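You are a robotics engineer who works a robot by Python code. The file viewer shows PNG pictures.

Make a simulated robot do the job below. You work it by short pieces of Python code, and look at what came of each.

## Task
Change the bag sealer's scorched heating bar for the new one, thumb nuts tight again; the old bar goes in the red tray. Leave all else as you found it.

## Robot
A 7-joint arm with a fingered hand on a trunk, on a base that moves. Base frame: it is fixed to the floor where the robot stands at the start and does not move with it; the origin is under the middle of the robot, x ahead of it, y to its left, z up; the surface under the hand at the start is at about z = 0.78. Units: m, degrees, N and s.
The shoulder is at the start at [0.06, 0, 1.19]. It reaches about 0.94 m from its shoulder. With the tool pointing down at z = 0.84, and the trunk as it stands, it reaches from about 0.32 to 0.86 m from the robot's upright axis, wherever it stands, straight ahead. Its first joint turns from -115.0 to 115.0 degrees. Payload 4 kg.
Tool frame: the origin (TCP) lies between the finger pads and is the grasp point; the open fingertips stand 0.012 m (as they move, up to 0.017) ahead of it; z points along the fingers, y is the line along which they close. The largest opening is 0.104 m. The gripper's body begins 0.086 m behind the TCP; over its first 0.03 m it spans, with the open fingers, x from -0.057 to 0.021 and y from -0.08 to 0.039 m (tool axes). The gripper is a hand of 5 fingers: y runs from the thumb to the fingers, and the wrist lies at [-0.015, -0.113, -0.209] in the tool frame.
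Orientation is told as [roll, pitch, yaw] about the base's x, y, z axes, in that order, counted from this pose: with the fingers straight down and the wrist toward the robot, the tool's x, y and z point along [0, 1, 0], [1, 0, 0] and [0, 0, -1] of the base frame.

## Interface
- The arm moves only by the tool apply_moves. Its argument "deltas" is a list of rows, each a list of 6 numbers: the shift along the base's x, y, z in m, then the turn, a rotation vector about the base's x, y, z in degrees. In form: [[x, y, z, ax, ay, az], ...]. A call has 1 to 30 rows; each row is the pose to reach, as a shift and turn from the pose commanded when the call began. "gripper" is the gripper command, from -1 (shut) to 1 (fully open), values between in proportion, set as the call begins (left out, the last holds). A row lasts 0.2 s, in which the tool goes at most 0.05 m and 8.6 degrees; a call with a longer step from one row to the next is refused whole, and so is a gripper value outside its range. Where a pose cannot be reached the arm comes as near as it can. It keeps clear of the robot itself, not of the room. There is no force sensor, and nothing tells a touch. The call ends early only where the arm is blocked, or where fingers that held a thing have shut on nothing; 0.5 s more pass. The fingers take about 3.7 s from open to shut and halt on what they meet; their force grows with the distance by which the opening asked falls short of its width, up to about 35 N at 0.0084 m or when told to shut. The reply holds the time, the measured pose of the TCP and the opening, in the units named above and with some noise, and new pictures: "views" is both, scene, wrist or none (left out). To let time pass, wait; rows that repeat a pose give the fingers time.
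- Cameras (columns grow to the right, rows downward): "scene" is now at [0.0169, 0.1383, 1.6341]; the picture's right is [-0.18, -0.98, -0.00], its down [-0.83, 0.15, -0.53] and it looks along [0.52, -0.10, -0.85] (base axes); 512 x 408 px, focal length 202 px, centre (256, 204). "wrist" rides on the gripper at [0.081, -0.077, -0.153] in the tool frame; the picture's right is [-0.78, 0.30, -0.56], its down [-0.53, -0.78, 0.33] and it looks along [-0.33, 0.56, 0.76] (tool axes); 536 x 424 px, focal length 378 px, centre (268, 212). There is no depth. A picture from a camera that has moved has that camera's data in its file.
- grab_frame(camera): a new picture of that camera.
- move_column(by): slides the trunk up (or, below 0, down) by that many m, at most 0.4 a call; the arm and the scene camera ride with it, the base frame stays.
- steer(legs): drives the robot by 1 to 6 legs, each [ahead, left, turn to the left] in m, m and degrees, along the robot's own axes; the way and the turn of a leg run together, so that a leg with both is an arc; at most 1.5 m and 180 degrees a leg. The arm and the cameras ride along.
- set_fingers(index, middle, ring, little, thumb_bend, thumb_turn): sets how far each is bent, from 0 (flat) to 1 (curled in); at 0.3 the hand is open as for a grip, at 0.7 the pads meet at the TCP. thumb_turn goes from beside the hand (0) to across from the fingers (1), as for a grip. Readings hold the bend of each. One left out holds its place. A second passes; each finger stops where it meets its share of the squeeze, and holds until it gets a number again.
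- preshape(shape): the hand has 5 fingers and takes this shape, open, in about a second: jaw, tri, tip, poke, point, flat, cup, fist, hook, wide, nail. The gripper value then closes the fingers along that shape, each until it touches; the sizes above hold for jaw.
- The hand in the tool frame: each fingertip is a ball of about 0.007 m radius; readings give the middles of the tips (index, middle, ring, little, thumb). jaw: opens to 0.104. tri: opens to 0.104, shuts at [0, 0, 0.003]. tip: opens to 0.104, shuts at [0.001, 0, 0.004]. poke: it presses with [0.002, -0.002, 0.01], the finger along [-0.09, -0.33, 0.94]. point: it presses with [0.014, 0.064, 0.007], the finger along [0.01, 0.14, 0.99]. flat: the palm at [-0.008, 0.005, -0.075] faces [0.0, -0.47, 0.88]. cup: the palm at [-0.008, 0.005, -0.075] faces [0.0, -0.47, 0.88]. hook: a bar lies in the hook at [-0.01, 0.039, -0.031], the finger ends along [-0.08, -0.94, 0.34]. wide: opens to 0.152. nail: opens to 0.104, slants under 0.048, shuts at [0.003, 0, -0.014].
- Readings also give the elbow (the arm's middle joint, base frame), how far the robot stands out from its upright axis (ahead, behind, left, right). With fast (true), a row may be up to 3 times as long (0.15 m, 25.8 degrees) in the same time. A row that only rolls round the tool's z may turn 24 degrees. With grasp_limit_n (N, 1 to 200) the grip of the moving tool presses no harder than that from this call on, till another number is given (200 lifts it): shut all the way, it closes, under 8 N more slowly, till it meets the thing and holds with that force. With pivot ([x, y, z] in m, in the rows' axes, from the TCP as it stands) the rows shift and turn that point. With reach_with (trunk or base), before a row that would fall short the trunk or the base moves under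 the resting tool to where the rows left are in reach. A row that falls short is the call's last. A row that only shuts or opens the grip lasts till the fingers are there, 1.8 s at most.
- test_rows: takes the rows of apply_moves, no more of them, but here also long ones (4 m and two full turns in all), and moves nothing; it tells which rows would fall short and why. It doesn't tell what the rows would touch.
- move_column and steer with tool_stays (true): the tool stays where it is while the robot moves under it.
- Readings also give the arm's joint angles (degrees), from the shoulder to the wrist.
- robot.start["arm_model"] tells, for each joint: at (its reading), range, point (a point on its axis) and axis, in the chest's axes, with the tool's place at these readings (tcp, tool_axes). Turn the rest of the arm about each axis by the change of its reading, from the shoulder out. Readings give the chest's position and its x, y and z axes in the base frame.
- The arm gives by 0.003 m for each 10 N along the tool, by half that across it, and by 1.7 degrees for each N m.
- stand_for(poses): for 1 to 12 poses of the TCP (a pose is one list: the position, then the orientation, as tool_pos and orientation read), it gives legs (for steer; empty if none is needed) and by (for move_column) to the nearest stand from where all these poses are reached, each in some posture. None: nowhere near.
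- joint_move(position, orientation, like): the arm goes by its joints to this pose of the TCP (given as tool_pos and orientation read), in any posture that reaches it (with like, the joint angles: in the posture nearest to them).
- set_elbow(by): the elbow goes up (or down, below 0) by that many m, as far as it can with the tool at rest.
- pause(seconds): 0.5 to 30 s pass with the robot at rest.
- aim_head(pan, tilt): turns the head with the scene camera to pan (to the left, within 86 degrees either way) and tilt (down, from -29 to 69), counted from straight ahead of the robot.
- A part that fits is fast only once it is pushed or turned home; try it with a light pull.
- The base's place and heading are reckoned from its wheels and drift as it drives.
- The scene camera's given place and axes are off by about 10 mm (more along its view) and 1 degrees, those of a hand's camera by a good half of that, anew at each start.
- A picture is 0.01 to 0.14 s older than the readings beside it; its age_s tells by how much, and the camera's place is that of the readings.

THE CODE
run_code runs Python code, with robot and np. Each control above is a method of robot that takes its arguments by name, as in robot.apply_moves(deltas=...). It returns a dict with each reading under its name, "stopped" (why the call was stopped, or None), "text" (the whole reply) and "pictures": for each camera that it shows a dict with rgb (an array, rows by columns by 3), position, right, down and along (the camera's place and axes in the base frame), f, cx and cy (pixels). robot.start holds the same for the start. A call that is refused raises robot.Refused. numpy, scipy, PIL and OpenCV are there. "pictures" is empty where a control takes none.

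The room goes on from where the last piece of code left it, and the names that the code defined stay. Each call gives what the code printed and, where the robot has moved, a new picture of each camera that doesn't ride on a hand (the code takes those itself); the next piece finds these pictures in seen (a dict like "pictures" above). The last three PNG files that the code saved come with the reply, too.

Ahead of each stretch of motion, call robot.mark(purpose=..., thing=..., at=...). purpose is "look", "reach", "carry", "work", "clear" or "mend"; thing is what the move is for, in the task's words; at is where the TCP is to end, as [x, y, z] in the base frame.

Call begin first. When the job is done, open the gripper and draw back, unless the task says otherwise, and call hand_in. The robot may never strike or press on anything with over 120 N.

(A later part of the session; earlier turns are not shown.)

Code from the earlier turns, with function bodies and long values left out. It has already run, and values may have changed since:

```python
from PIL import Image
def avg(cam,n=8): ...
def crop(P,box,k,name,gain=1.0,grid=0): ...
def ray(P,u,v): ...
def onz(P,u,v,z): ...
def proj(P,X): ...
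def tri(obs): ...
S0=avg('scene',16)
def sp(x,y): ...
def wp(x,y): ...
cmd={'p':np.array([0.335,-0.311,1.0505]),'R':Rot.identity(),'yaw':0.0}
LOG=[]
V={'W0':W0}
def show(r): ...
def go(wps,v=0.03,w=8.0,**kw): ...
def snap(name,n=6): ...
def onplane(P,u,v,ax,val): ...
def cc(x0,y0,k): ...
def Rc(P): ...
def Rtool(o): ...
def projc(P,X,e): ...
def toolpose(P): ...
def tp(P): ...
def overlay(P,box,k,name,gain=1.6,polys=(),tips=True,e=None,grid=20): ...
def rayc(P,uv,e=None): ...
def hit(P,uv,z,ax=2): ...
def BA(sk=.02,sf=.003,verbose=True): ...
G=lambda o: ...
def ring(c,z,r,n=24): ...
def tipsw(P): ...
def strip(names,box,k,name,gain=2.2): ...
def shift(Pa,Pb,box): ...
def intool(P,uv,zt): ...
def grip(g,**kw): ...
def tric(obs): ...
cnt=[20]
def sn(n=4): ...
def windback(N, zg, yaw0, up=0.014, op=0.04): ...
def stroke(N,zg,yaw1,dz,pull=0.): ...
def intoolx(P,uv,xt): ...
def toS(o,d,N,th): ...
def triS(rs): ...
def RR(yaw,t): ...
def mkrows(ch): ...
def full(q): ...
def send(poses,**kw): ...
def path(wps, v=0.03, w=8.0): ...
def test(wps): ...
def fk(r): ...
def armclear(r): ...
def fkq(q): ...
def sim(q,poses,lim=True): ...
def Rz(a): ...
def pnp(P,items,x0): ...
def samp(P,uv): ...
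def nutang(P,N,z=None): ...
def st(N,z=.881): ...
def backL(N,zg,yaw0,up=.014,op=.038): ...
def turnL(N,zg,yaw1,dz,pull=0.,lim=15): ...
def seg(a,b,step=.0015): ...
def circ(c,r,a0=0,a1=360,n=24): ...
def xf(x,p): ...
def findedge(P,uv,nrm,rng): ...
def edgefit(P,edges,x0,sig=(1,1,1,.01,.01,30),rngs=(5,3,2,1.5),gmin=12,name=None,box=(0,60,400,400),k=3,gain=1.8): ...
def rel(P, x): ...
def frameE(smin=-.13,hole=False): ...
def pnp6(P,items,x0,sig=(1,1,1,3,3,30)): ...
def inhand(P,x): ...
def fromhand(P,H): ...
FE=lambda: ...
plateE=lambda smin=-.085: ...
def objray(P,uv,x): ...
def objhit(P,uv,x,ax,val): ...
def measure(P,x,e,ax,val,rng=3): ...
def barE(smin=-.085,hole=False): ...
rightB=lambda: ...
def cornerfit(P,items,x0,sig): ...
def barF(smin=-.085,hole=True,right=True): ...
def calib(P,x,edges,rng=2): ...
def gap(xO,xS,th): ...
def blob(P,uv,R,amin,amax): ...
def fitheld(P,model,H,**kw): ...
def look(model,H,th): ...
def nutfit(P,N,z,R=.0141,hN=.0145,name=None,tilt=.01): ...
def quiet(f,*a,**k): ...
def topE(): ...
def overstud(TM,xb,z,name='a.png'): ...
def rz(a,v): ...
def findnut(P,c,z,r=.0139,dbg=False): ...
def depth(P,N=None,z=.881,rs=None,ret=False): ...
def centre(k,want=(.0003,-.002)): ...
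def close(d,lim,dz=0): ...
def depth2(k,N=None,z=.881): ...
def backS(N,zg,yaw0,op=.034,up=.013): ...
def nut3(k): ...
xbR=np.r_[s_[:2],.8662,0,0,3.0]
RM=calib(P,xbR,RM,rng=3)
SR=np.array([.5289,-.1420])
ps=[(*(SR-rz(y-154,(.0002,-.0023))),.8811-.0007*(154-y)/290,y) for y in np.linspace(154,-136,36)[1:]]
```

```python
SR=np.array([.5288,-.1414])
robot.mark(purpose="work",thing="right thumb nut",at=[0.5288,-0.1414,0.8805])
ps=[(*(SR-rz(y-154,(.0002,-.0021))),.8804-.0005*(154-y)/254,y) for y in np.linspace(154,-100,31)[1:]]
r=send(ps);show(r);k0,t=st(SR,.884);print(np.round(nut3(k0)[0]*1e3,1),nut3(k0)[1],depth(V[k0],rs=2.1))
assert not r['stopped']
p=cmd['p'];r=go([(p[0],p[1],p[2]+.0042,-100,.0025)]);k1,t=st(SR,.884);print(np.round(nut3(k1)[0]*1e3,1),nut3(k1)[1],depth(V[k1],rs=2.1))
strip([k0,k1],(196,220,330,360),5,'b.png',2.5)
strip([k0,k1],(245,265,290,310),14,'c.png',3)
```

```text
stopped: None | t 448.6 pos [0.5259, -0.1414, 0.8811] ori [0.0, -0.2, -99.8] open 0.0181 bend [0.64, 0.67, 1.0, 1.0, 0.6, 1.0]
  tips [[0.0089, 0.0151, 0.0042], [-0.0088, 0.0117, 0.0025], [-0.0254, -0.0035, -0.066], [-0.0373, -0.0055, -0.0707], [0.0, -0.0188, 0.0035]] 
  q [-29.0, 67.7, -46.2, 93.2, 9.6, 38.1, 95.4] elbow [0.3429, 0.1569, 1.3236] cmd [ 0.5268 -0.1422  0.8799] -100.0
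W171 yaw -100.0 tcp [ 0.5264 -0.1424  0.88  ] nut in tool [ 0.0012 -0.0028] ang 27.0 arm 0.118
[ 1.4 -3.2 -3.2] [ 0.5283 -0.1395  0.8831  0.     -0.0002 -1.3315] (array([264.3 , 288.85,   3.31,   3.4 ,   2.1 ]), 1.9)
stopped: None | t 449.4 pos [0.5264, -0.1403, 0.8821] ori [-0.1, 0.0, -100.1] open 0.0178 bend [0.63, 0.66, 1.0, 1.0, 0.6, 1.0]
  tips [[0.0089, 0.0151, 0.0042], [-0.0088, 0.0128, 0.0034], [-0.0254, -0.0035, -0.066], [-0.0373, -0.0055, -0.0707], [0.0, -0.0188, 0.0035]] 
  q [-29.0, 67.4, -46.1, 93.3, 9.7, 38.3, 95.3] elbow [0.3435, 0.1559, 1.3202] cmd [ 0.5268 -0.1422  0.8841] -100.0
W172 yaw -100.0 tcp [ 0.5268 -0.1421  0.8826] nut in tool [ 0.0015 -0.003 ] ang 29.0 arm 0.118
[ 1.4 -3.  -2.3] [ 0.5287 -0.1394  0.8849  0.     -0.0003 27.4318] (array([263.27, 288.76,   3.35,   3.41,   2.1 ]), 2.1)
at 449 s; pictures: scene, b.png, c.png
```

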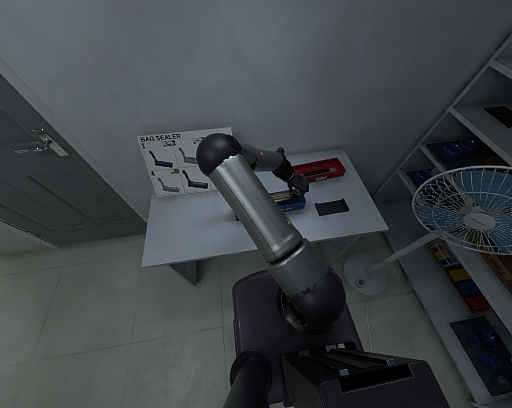

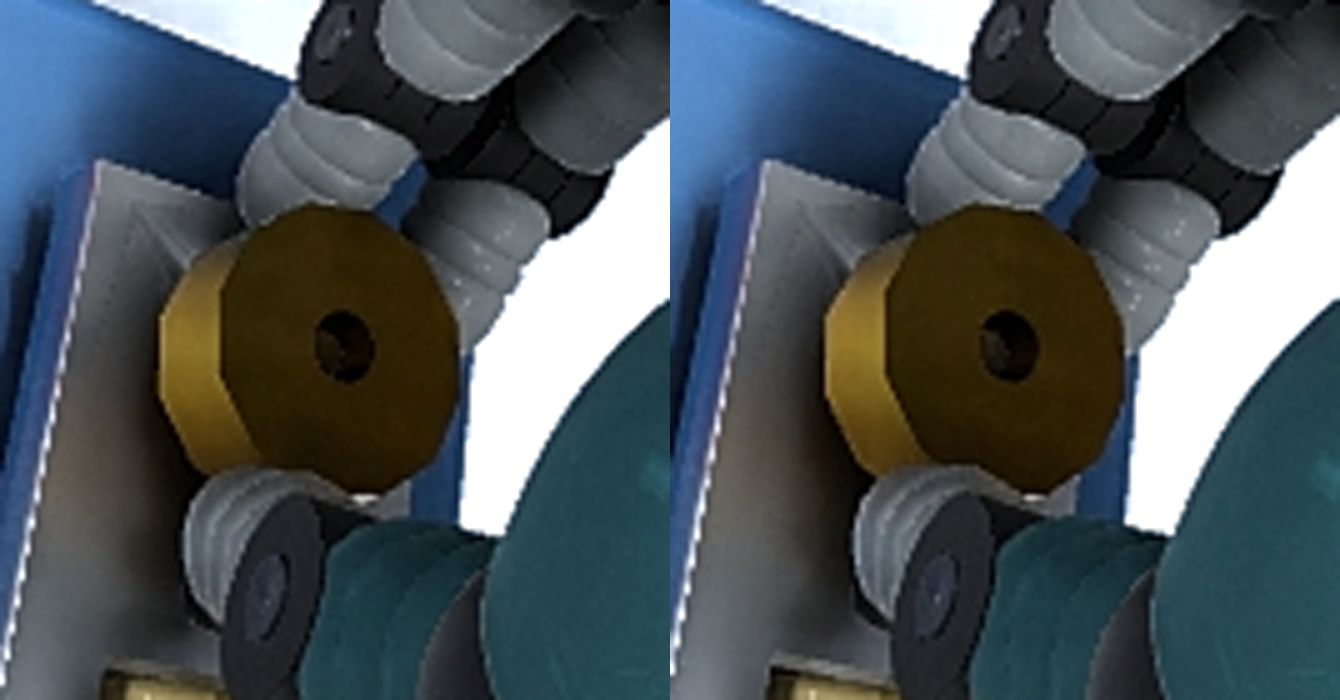

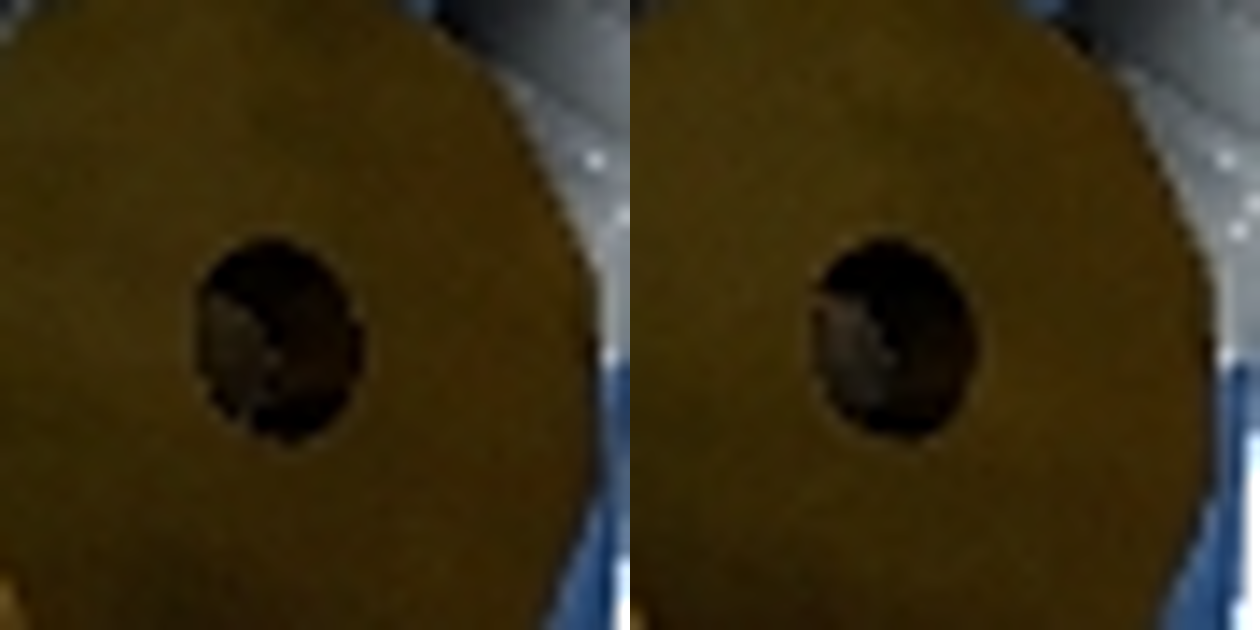

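```python
SR=np.array([.5288,-.1415])
def backR(N,zg,yaw0,up=.016,op=.038):
    y=cmd['yaw'];ps=[(*cmd['p'],y),(*N,zg+up*.55,y),(*N,zg+up,y+8)]
    n=int(np.ceil((yaw0-y-16)/20));ps+=[(*N,zg+up,a) for a in np.linspace(y+8,yaw0-8,n+1)[1:]]
    ps+=[(*N,zg+up,yaw0),(*N,zg+up*.7,yaw0),(*N,zg+up*.3,yaw0),(*N,zg,yaw0)]
    r=send(ps,gripper=G(op));assert not r['stopped']
    k,t=st(N,zg+.002);print('  depth',depth(V[k],rs=2.1)[0][2],r['orientation'],r['joint angles'],r['elbow']);return k
def roll(yaw1,w=11.3):
    y=cmd['yaw'];n=int(np.ceil(abs(yaw1-y)/w));p=cmd['p'].copy()
    r=send([(*p,a) for a in np.linspace(y,yaw1,n+1)[1:]]);show(r)
    k,t=st(p[:2],p[2]+.001);print('  ',np.round(nut3(k)[0]*1e3,1),'depth',depth(V[k],rs=2.1)[0][2],depth2(k)[:2]);return k
k=backR(SR,.8818,198);d=centre(k,(-.0002,-.0022));assert np.linalg.norm(d)<.004
k0=close(d*.7,15)
k1=roll(-138)
strip([k,k0,k1],(216,230,316,340),4,'b.png',2)
```

```text
W173 yaw 198.0 tcp [ 0.5257 -0.142   0.8802] nut in tool [-0.0018 -0.0025] ang 26.0 arm 0.114
  depth 3.34 [-0.2, 0.0, -162.0] [-18.8, 81.7, -57.6, 66.6, -143.0, -86.8, -50.4] [0.3886, 0.1141, 1.2436]
  nut3 [-0.6 -3.5 -4.7] shift [1.1 0.8 0. ]
W174 yaw 198.0 tcp [ 0.5271 -0.1415  0.8805] nut in tool [-0.0021 -0.0017] ang 27.0 arm 0.113
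  grip 0.0176 [-0.7 -3.  -4.8]
stopped: None | t 464.6 pos [0.5292, -0.1417, 0.8803] ori [-0.1, 0.0, -138.1] open 0.0158 bend [0.63, 0.63, 1.0, 1.0, 0.62, 1.0]
  tips [[0.0091, 0.0137, 0.0043], [-0.0096, 0.0161, 0.0045], [-0.0249, -0.0041, -0.066], [-0.0366, -0.0046, -0.0705], [-0.0001, -0.0188, 0.0038]] 
  q [-13.8, 67.7, -32.5, 75.7, 3.2, 67.0, 129.2] elbow [0.3734, 0.0756, 1.321] cmd [ 0.5296 -0.1409  0.8818] -138.0
W175 yaw -138.0 tcp [ 0.5283 -0.1424  0.8805] nut in tool [-0.0016 -0.0017] ang 23.0 arm 0.151
   [-0.7 -2.8 -4.2] depth 2.3 (np.float64(2.4), np.float64(26.1))
at 465 s; pictures: scene, b.png
```

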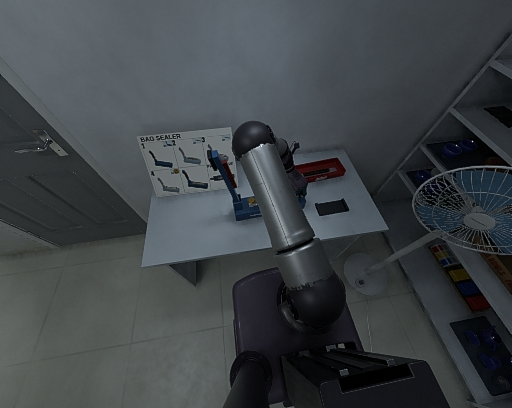

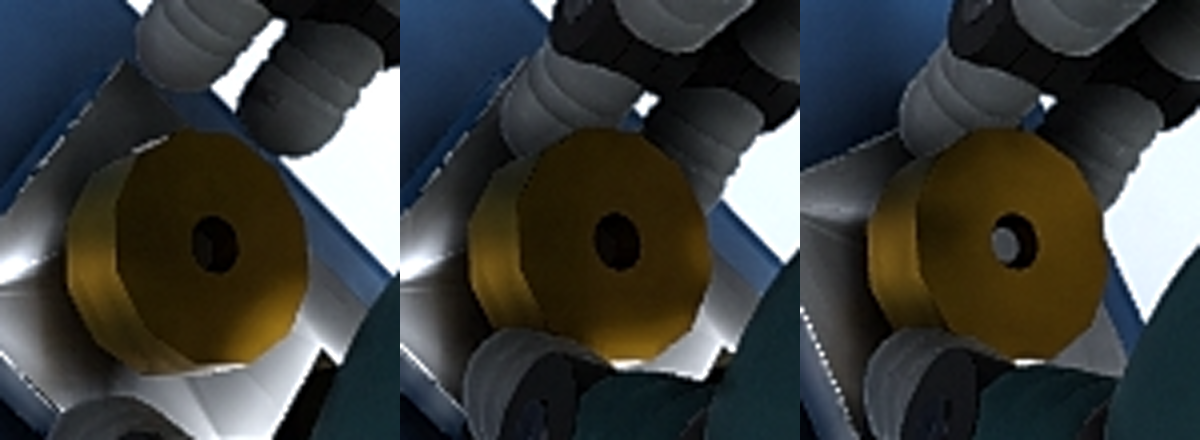

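```python
SR=np.array([.5296,-.1410]);KS=[]
for i in range(2):
    k=backR(SR,.8818,198);d=centre(k,(-.0002,-.0024));assert np.linalg.norm(d)<.004
    k0=close(d*.6,15)
    k1=roll(-138);KS+=[k0,k1];assert np.linalg.norm(nut3(k1)[0][:2])<.005
strip(KS,(216,230,316,340),3,'b.png',2)
```

```text
W176 yaw 198.0 tcp [ 0.5293 -0.1398  0.8813] nut in tool [-0.0005 -0.0007] ang 28.0 arm 0.117
  depth 2.6 [0.1, -0.3, -162.2] [-18.0, 80.9, -55.6, 65.7, -145.2, -86.6, -48.7] [0.3889, 0.107, 1.2465]
  nut3 [-0.3 -0.9 -3. ] shift [-1.4 -0.4  0. ]
W177 yaw 198.0 tcp [ 0.5289 -0.1416  0.8801] nut in tool [-0.0014 -0.002 ] ang 25.0 arm 0.117
  grip 0.0181 [-0.9 -2.5 -3.2]
stopped: None | t 479.1 pos [0.5283, -0.141, 0.8804] ori [0.1, 0.0, -137.9] open 0.0181 bend [0.63, 0.64, 1.0, 1.0, 0.62, 1.0]
  tips [[0.0095, 0.0155, 0.0039], [-0.0082, 0.0147, 0.0037], [-0.0252, -0.0046, -0.065], [-0.0371, -0.0061, -0.0705], [-0.0002, -0.0182, 0.0025]] 
  q [-14.9, 68.1, -34.0, 76.2, 4.6, 66.5, 128.3] elbow [0.3741, 0.0809, 1.3186] cmd [ 0.5287 -0.1412  0.8818] -138.0
W178 yaw -138.0 tcp [ 0.5285 -0.1415  0.8804] nut in tool [ 0.     -0.0022] ang 29.0 arm 0.146
   [-0.  -2.4 -2.6] depth 1.34 (np.float64(1.41), np.float64(18.2))
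W179 yaw 198.0 tcp [ 0.5272 -0.1416  0.8808] nut in tool [-0.0002 -0.0038] ang 21.0 arm 0.116
  depth 1.38 [-0.1, -0.1, -162.1] [-18.4, 81.1, -56.6, 66.4, -144.2, -86.6, -49.7] [0.3899, 0.1094, 1.2442]
  nut3 [-1.  -2.8 -0.9] shift [ 0.2  0.9 -0. ]
W180 yaw 198.0 tcp [ 0.5286 -0.1403  0.881 ] nut in tool [-0.0004 -0.0025] ang 19.0 arm 0.116
  grip 0.0191 [-0.6 -2.3 -1.9]
stopped: None | t 493.9 pos [0.5288, -0.1404, 0.8819] ori [0.1, 0.0, -138.1] open 0.0182 bend [0.63, 0.63, 1.0, 1.0, 0.62, 1.0]
  tips [[0.009, 0.0156, 0.0039], [-0.0081, 0.0161, 0.0044], [-0.0247, -0.0036, -0.0646], [-0.0367, -0.0048, -0.0714], [0.0007, -0.0179, 0.0031]] 
  q [-14.6, 68.0, -33.6, 75.9, 4.2, 66.7, 128.8] elbow [0.374, 0.083, 1.3211] cmd [ 0.5297 -0.1405  0.8818] -138.0
W181 yaw -138.0 tcp [ 0.5273 -0.1415  0.8811] nut in tool [ 0.0004 -0.0024] ang 11.0 arm 0.148
   [-0.5 -1.9 -0.9] depth 0.43 (np.float64(0.44), np.float64(14.4))
at 494 s; pictures: scene, b.png
```

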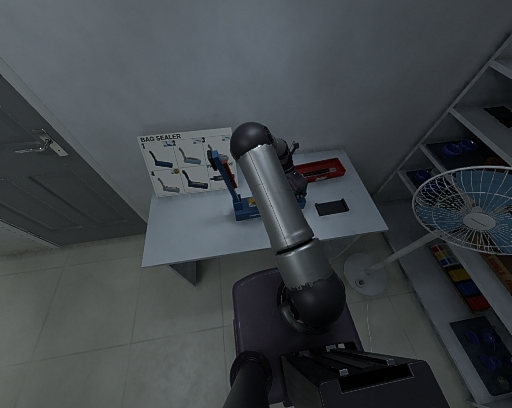

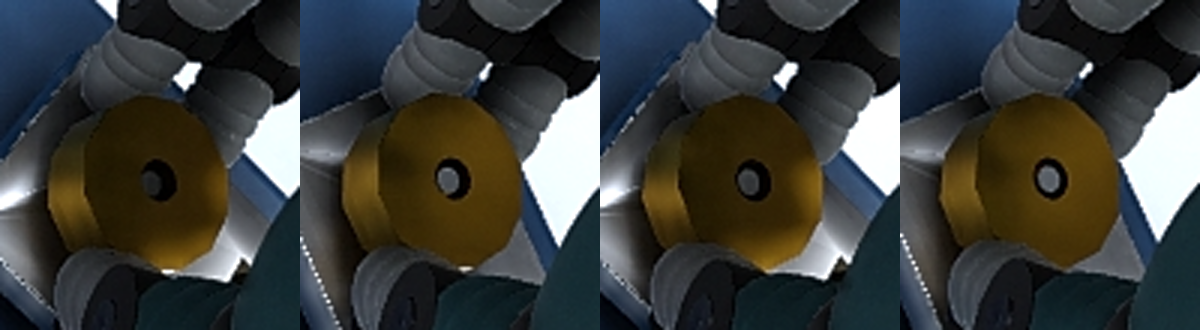

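```python
SR=np.array([.5293,-.1410])
k=backR(SR,.8810,198);d=centre(k,(.0002,-.002));assert np.linalg.norm(d)<.004
k0=close(d*.6,25)
k1=roll(-32,10)
print(depth2(k0),depth2(k1),tp(V[k1]))
strip([k,k0,k1],(216,230,316,340),4,'b.png',2)
S6=avg('scene',12)
Image.fromarray(crop(V[k1],(0,0,536,424),2,None,1.5)).save('a.png')
```

```text
W182 yaw 198.0 tcp [ 0.5293 -0.1407  0.8807] nut in tool [-0.0004 -0.0028] ang 15.0 arm 0.112
  depth 0.47 [0.1, 0.1, -162.0] [-19.1, 82.0, -58.2, 66.5, -142.4, -86.8, -50.5] [0.3898, 0.1131, 1.2396]
  nut3 [-1.1 -2.1 -1.2] shift [-0.3  1.2 -0. ]
W183 yaw 198.0 tcp [ 0.5267 -0.1403  0.88  ] nut in tool [ 0.0007 -0.0027] ang 14.0 arm 0.111
  grip 0.0171 [ 0.4 -2.5 -1.8]
stopped: None | t 507.5 pos [0.5296, -0.1421, 0.8808] ori [0.1, 0.0, -32.4] open 0.0144 bend [0.63, 0.65, 1.0, 1.0, 0.62, 1.0]
  tips [[0.0085, 0.0146, 0.0042], [-0.0086, 0.0132, 0.0038], [-0.0258, -0.0035, -0.0664], [-0.0373, -0.0065, -0.071], [-0.0002, -0.0185, 0.0035]] 
  q [-22.2, 61.3, -44.1, 112.8, -39.9, -23.5, 82.3] elbow [0.3447, 0.1183, 1.3553] cmd [ 0.5291 -0.1403  0.881 ] -32.0
W184 yaw -32.0 tcp [ 0.5289 -0.1421  0.8803] nut in tool [ 0.0009 -0.0028] ang 21.0 arm 0.192
   [ 0.  -2.2 -0.9] depth 0.36 (np.float64(-0.18), np.float64(20.3))
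(np.float64(0.58), np.float64(14.0), array([264.9, 289.1])) (np.float64(-0.18), np.float64(20.3), array([264.7, 289. ])) (array([ 0.5289, -0.1421,  0.8803]), array([  0.2502,   0.0706, -32.25  ]))
at 508 s; pictures: scene, b.png, a.png
```

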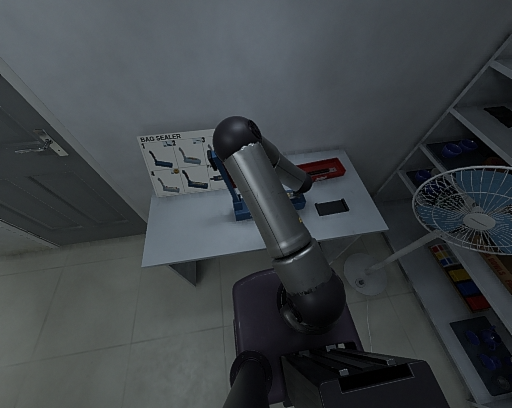

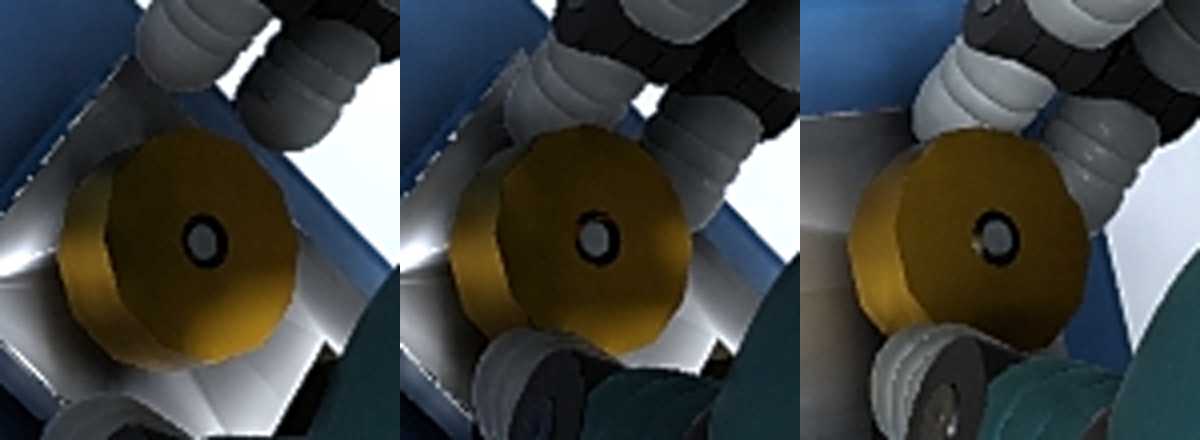

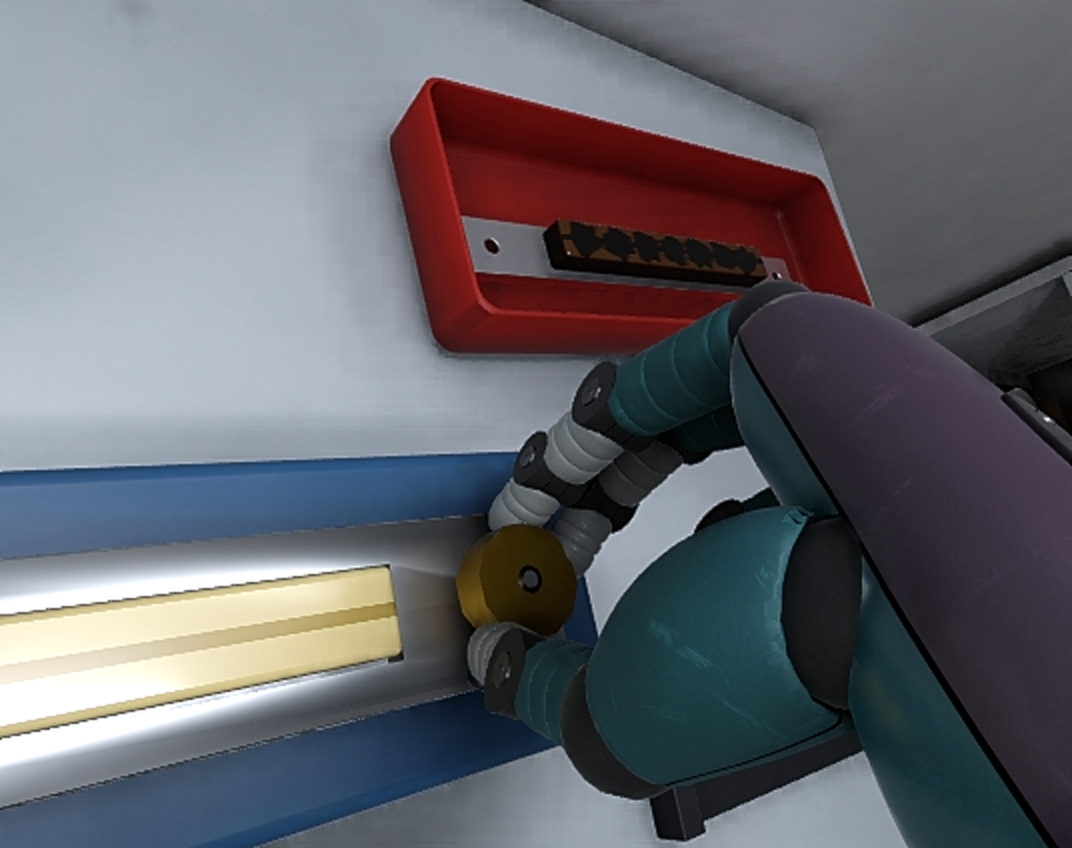

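```python
k2=roll(-82,6.3);print(tp(V[k2]))
strip([k1,k2],(196,210,336,360),4,'b.png',2.0)
```

```text
stopped: None | t 509.9 pos [0.5293, -0.1414, 0.8809] ori [-0.1, 0.1, -82.0] open 0.0142 bend [0.64, 0.64, 1.0, 1.0, 0.62, 1.0]
  tips [[0.0095, 0.015, 0.0032], [-0.0083, 0.0153, 0.0042], [-0.0258, -0.0035, -0.0664], [-0.0373, -0.0065, -0.071], [-0.0025, -0.0178, 0.0037]] 
  q [-22.4, 59.5, -34.3, 100.4, -20.0, 23.5, 104.4] elbow [0.3404, 0.113, 1.3672] cmd [ 0.5291 -0.1403  0.881 ] -82.0
W185 yaw -82.0 tcp [ 0.5293 -0.1412  0.8787] nut in tool [ 0.0003 -0.0027] ang 11.0 arm 0.15
   [-0.4 -2.1 -1. ] depth -0.24 (np.float64(-0.21), np.float64(10.6))
(array([ 0.5293, -0.1412,  0.8787]), array([  0.0182,  -0.0617, -82.0768]))
at 510 s; pictures: scene, b.png
```

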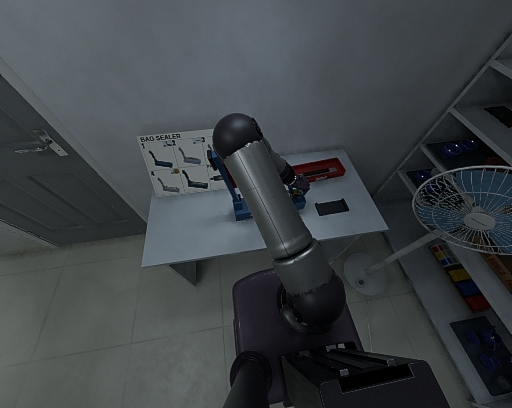

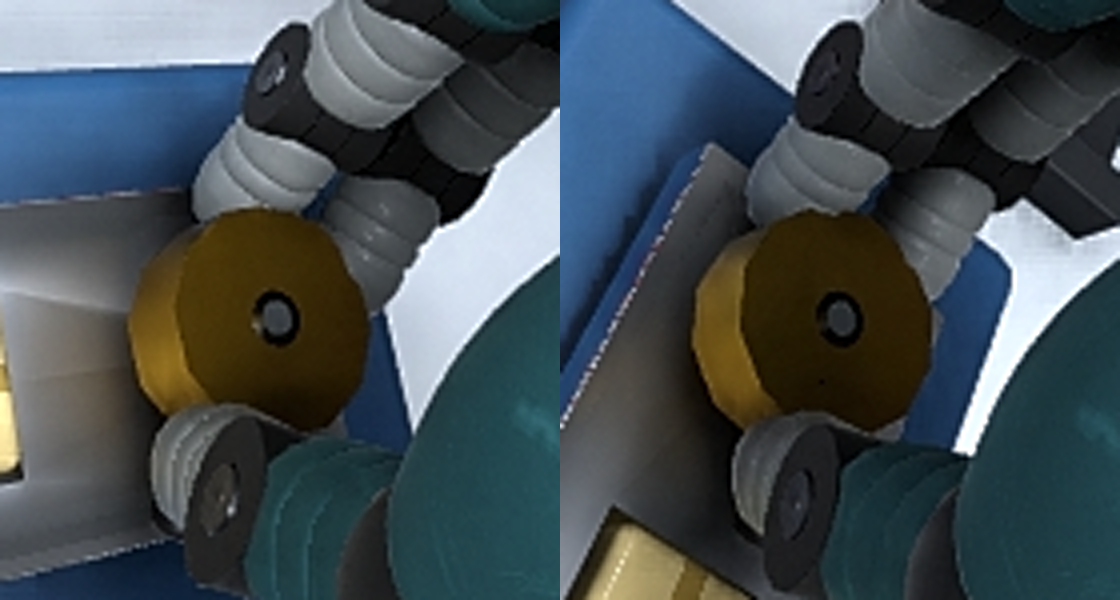

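```python
k3=roll(-110,4.7);print(tp(V[k3]))
strip([k2,k3],(196,210,336,360),4,'b.png',2.0)
S7=avg('scene',12)
Image.fromarray(np.vstack([crop(S,(190,130,350,235),6,None,1.6) for S in (S6,S7)])).save('a.png')
```

```text
stopped: None | t 511.6 pos [0.5273, -0.1399, 0.8794] ori [0.2, 0.1, -109.9] open 0.0141 bend [0.64, 0.64, 1.0, 1.0, 0.62, 1.0]
  tips [[0.012, 0.0127, 0.0039], [-0.0083, 0.0153, 0.0042], [-0.0258, -0.0035, -0.0664], [-0.0373, -0.0065, -0.071], [-0.0025, -0.0178, 0.0037]] 
  q [-18.9, 62.9, -32.1, 88.6, -8.8, 46.3, 116.3] elbow [0.3533, 0.0996, 1.3487] cmd [ 0.5291 -0.1403  0.881 ] -110.0
W186 yaw -110.0 tcp [ 0.5272 -0.1412  0.8792] nut in tool [ 0.0011 -0.0024] ang 20.0 arm 0.139
   [ 0.6 -2.1 -1.5] depth 0.38 (np.float64(-0.3), np.float64(18.7))
(array([ 0.5272, -0.1412,  0.8792]), array([   0.1346,    0.0495, -109.7518]))
at 512 s; pictures: scene, b.png, a.png
```

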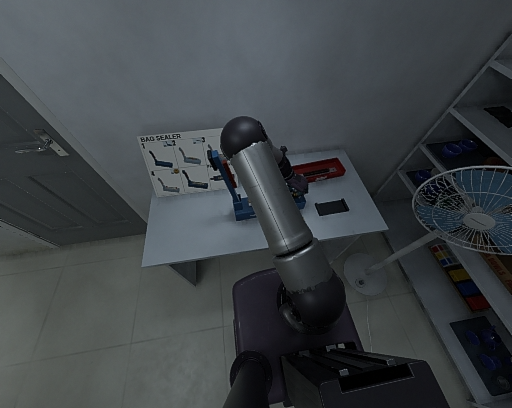

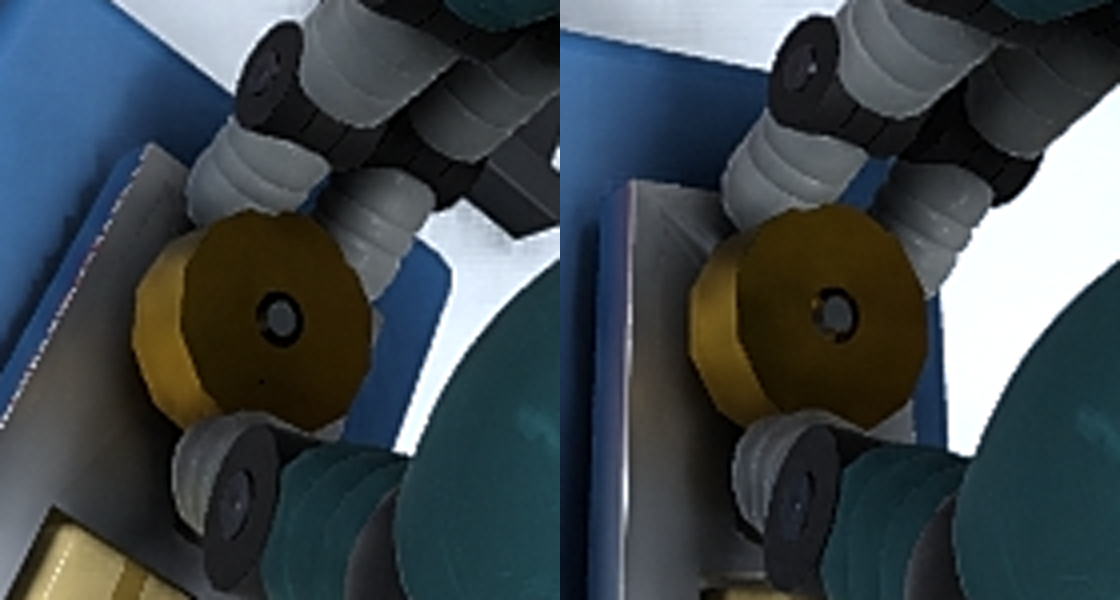

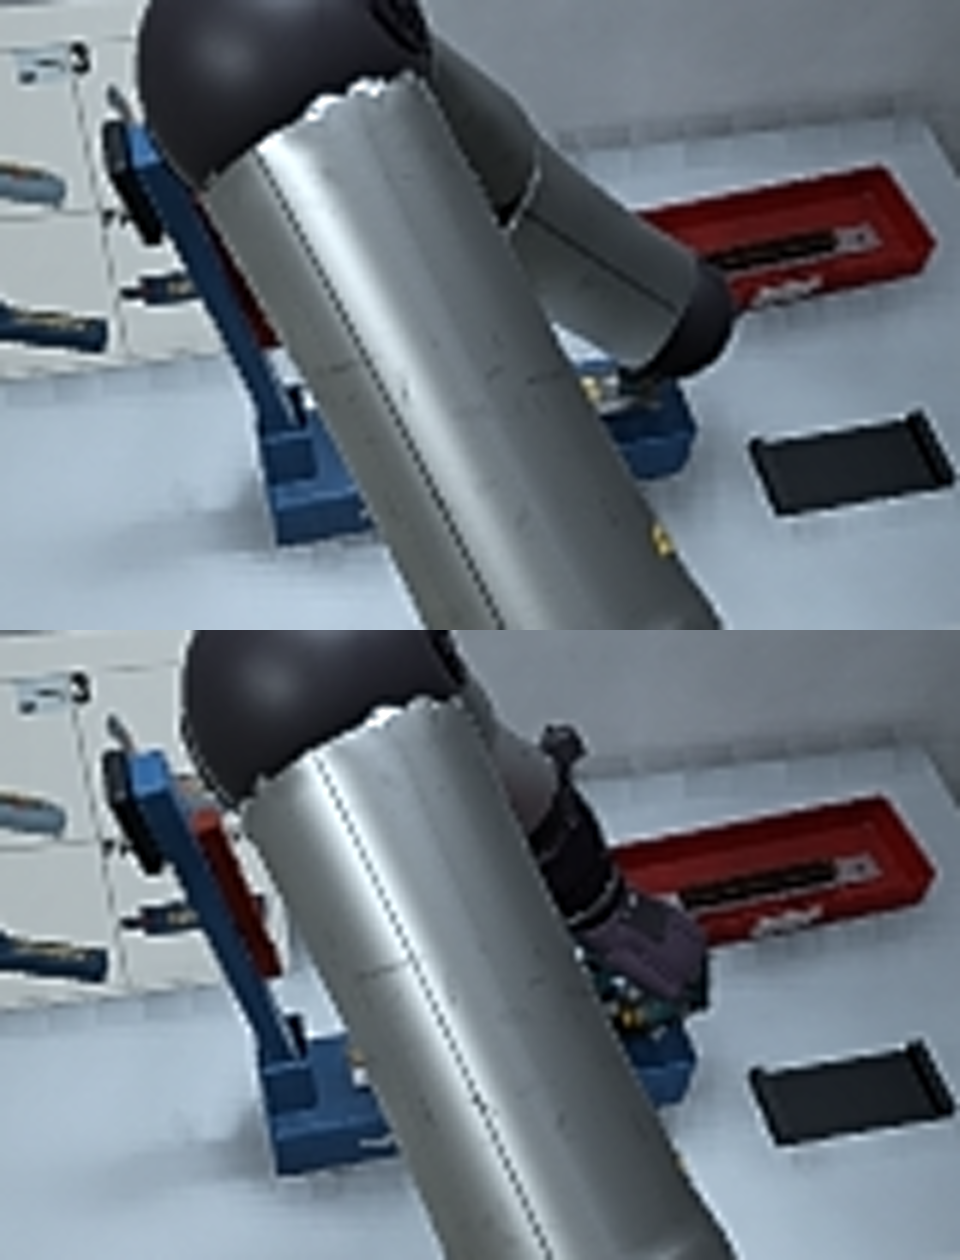

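```python
k4=roll(-138,4.7);print(tp(V[k4]))
strip([k3,k4],(196,210,336,360),4,'b.png',2.0)
ims=[]
for kk in ['W5','W181',k2,k4]:
    o=depth2(kk);u,v=np.round(o[2]).astype(int);ims.append(crop(V[kk],(u-12,v-12,u+13,v+13),12,None,3));print(kk,o)
Image.fromarray(np.hstack(ims)).save('a.png')
```

```text
stopped: None | t 513.3 pos [0.5254, -0.1381, 0.8804] ori [-0.2, -0.3, -137.9] open 0.0145 bend [0.62, 0.67, 1.0, 1.0, 0.62, 1.0]
  tips [[0.0059, 0.016, 0.0034], [-0.0086, 0.0128, 0.0034], [-0.0258, -0.0035, -0.0664], [-0.0373, -0.0065, -0.071], [0.0014, -0.0175, 0.003]] 
  q [-14.0, 67.6, -32.1, 76.0, 2.8, 66.9, 129.4] elbow [0.373, 0.0795, 1.3247] cmd [ 0.5291 -0.1403  0.881 ] -138.0
W187 yaw -138.0 tcp [ 0.5253 -0.1388  0.8793] nut in tool [ 0.0034 -0.0028] ang 11.0 arm 0.148
   [ 2.7 -2.2 -1. ] depth -0.35 (np.float64(-0.39), np.float64(12.4))
(array([ 0.5253, -0.1388,  0.8793]), array([  -0.1604,   -0.178 , -137.7778]))
W5 (np.float64(-0.03), np.float64(2.9), array([266.9, 284.5]))
W181 (np.float64(0.44), np.float64(14.4), array([265.7, 289.1]))
W185 (np.float64(-0.21), np.float64(10.6), array([265.6, 289.2]))
W187 (np.float64(-0.39), np.float64(12.4), array([260.4, 286.5]))
at 513 s; pictures: scene, b.png, a.png
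```

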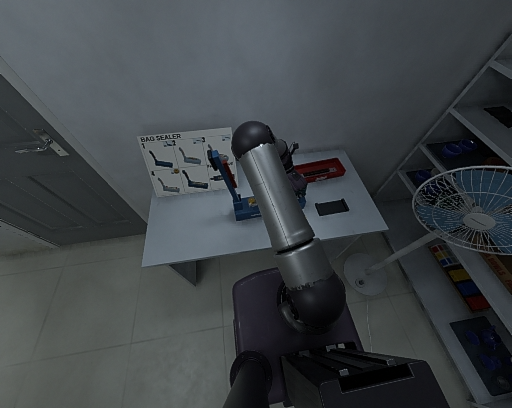

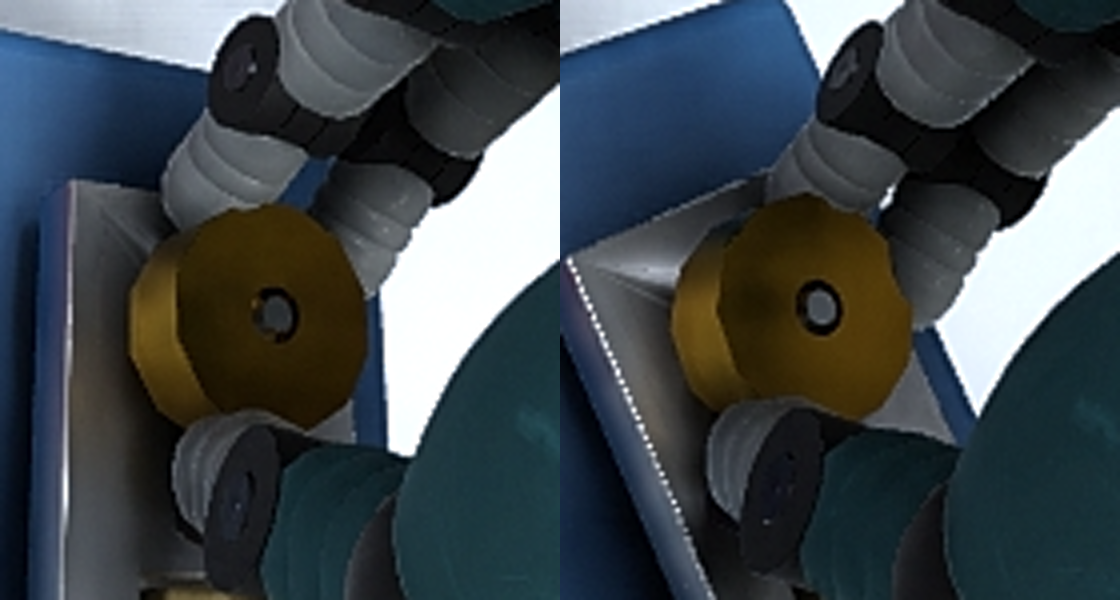

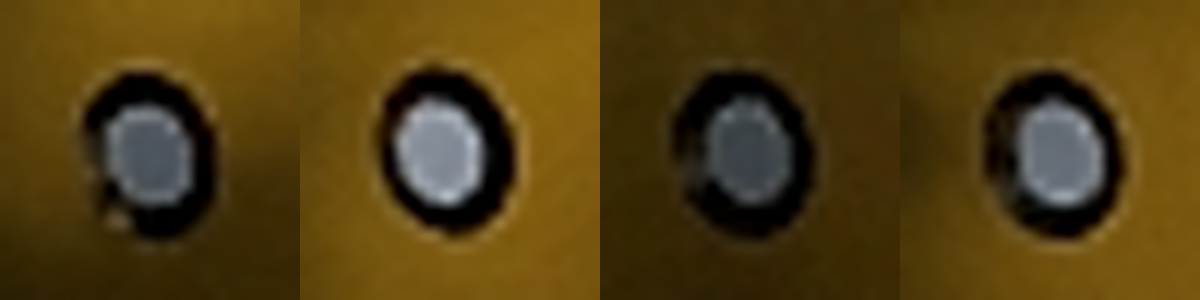

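```python
print(robot.start['tool_pos'],robot.start['orientation'],robot.start['elbow'])
wps=[(.529,-.1405,.905,-132,.012),(.49,-.19,.975,-90,.03),(.42,-.26,1.0,-30,.03)]
test(wps);print(len(path(wps)))
```

```text
[0.3356, -0.3108, 1.0505] [0.0, 0.2, 0.0] [0.1167, -0.1119, 1.5153]
every row is in reach
17
at 513 s; pictures: scene
```

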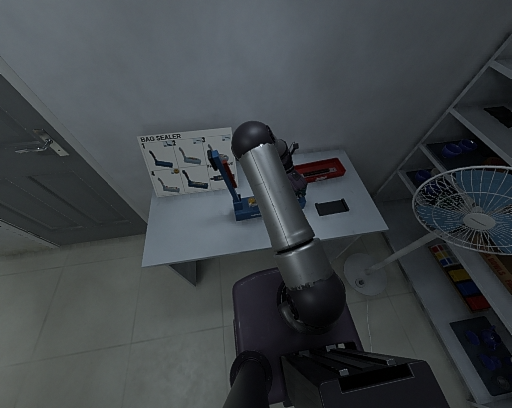

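```python
robot.mark(purpose="clear",thing="right thumb nut",at=[0.36,-0.29,1.03])
r=grip(G(.044));kE,t=st(SR);print(depth2(kE))
r=go([(.529,-.1405,.905,-132,.012),(.49,-.18,.975,-95,.03),(.36,-.29,1.03,-10,.03)],gripper=1)
SE=avg('scene',16);kF=sn(8)
Image.fromarray(np.vstack([crop(S,(190,130,370,240),6,None,1.5) for S in (S0,SE)])).save('a.png')
Image.fromarray(np.hstack([crop(S,(0,0,512,408),1,None,1.5) for S in (S0,SE)])).save('b.png')
Image.fromarray(np.hstack([crop(V[k],(0,0,536,424),1,None,1.5) for k in (kE,kF)])).save('c.png')
```

```text
stopped: None | t 515.0 pos [0.5293, -0.1399, 0.8815] ori [-0.1, -0.3, -137.9] open 0.0457 bend [0.53, 0.53, 0.96, 0.96, 0.53, 1.0]
  tips [[0.0082, 0.0288, 0.0033], [-0.0089, 0.0289, 0.0029], [-0.0256, -0.0059, -0.0569], [-0.0359, -0.0091, -0.0618], [-0.0008, -0.0297, 0.0034]] 
  q [-13.9, 67.6, -32.2, 75.7, 2.8, 67.2, 129.5] elbow [0.3717, 0.0779, 1.3215] cmd [ 0.5291 -0.1403  0.881 ] -138.0
W188 yaw -138.0 tcp [ 0.5282 -0.1402  0.8808] nut in tool [ 0.0016 -0.0027] ang 15.0 arm 0.149
(np.float64(-0.1), np.float64(13.0), array([263.4, 288.1]))
stopped: None | t 520.0 pos [0.3614, -0.2914, 1.0293] ori [-0.1, 0.0, -10.1] open 0.0964 bend [0.31, 0.3, 0.95, 0.96, 0.33, 0.97]
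  tips [[0.0089, 0.0584, 0.0028], [-0.0092, 0.0595, 0.0043], [-0.025, -0.007, -0.0566], [-0.0359, -0.0091, -0.0618], [0.0003, -0.0593, 0.0016]] 
  q [28.4, 24.7, -33.0, 121.3, -98.7, -39.1, 66.3] elbow [0.188, -0.0666, 1.5096] cmd [ 0.36 -0.29  1.03] -10.0
at 521 s; pictures: scene, a.png, b.png, c.png
```

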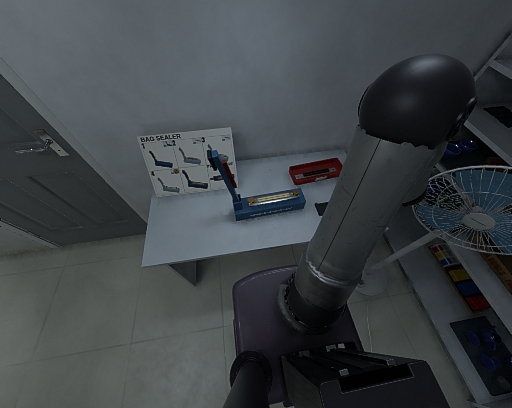

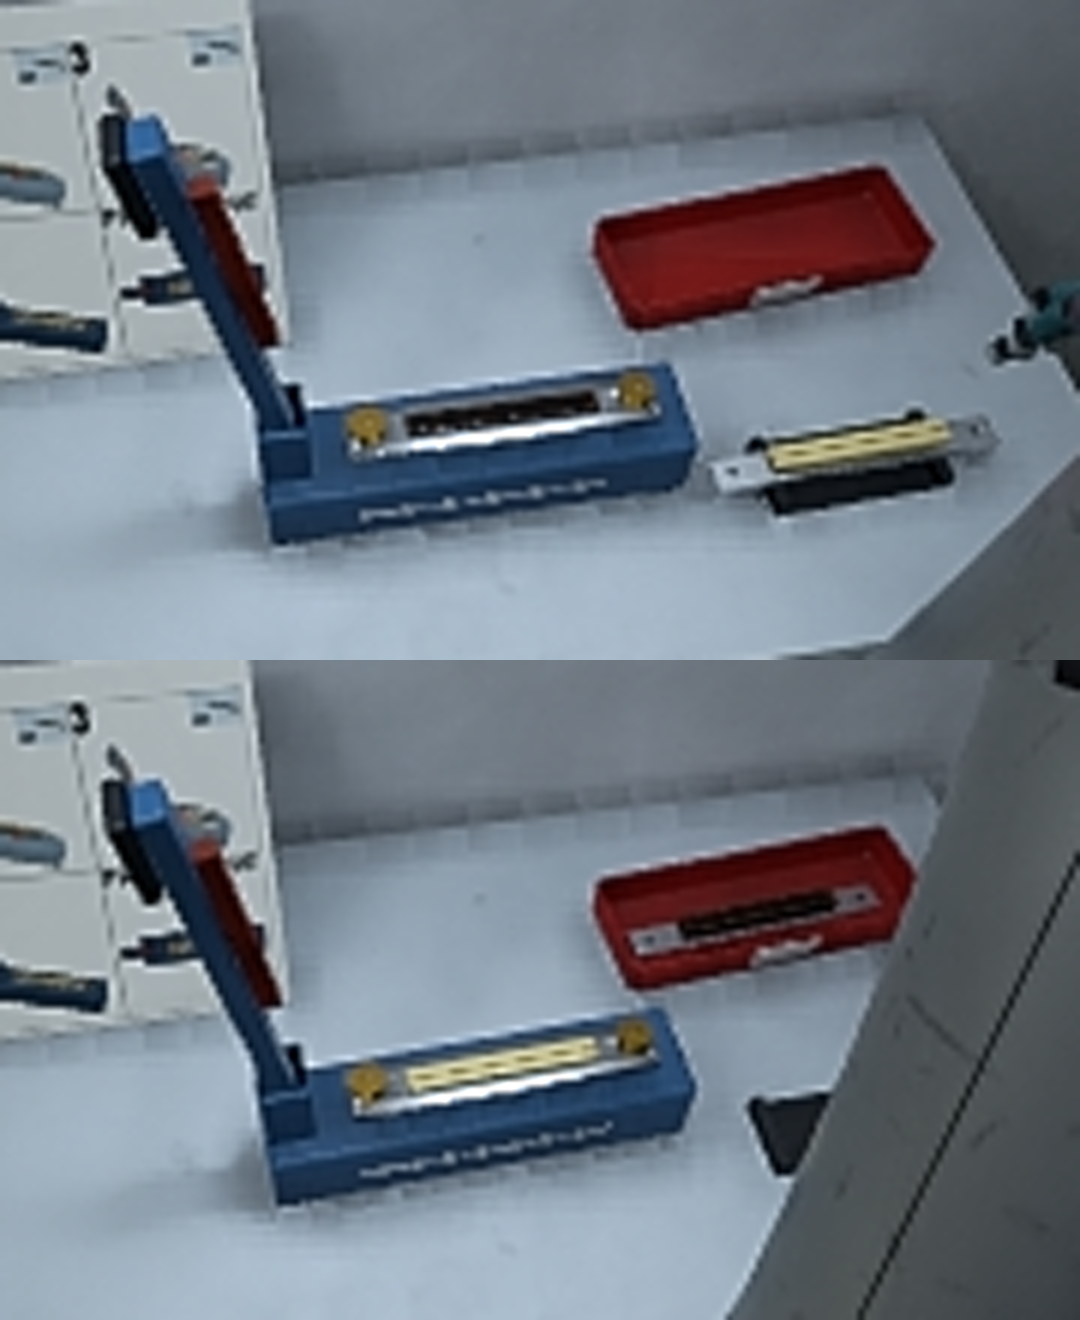

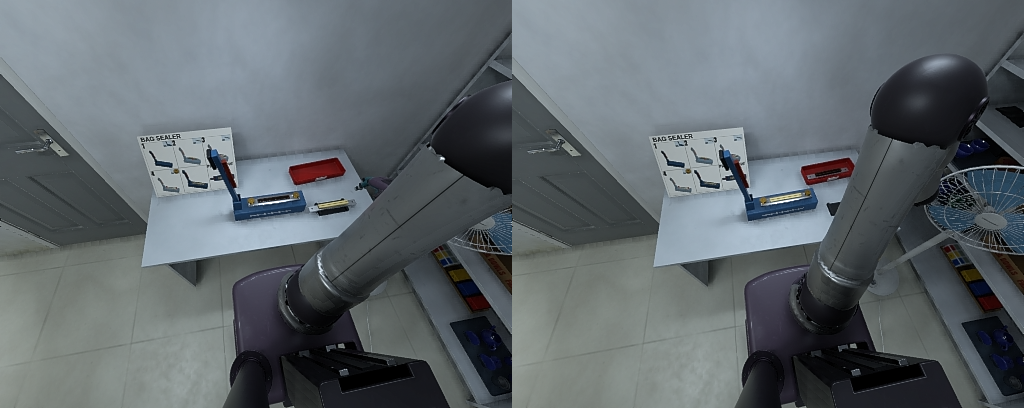

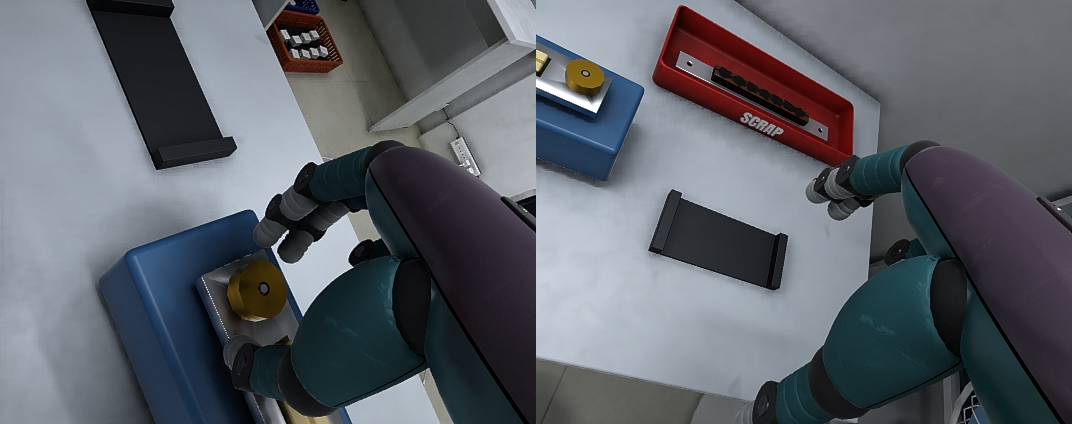

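```python
ims=[]
for kk in ['W4','W5','W181','W184','W185','W186','W187','W188']:
    o=depth2(kk);u,v=np.round(o[2]).astype(int);ims.append(crop(V[kk],(u-12,v-12,u+13,v+13),12,None,3));print(kk,o,depth(V[kk],rs=2.1))
Image.fromarray(np.vstack([np.hstack(ims[:4]),np.hstack(ims[4:8])])).save('a.png')
Image.fromarray(crop(V[kF],(0,40,110,130),10,None,1.5)).save('b.png')
```

```text
W4 (np.float64(0.02), np.float64(0.2), array([256.6, 289.7])) (array([256.75, 289.62,   0.16,   3.2 ,   2.1 ]), 3.8)
W5 (np.float64(-0.03), np.float64(2.9), array([266.9, 284.5])) (array([267.19, 284.32,   0.27,   3.16,   2.1 ]), 4.2)
W181 (np.float64(0.44), np.float64(14.4), array([265.7, 289.1])) (array([265.69, 289.06,   0.43,   3.26,   2.1 ]), 3.3)
W184 (np.float64(-0.18), np.float64(20.3), array([264.7, 289. ])) (array([265.13, 288.82,   0.36,   3.09,   2.1 ]), 5.8)
W185 (np.float64(-0.21), np.float64(10.6), array([265.6, 289.2])) (array([265.56, 289.26,  -0.24,   3.27,   2.1 ]), 2.8)
W186 (np.float64(-0.3), np.float64(18.7), array([264.6, 288.2])) (array([265.21, 287.96,   0.38,   3.07,   2.1 ]), 3.8)
W187 (np.float64(-0.39), np.float64(12.4), array([260.4, 286.5])) (array([260.38, 286.51,  -0.35,   3.24,   2.1 ]), 3.7)
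W188 (np.float64(-0.1), np.float64(13.0), array([263.4, 288.1])) (array([263.47, 288.08,  -0.04,   3.25,   2.1 ]), 4.6)
at 521 s; pictures: a.png, b.png
```

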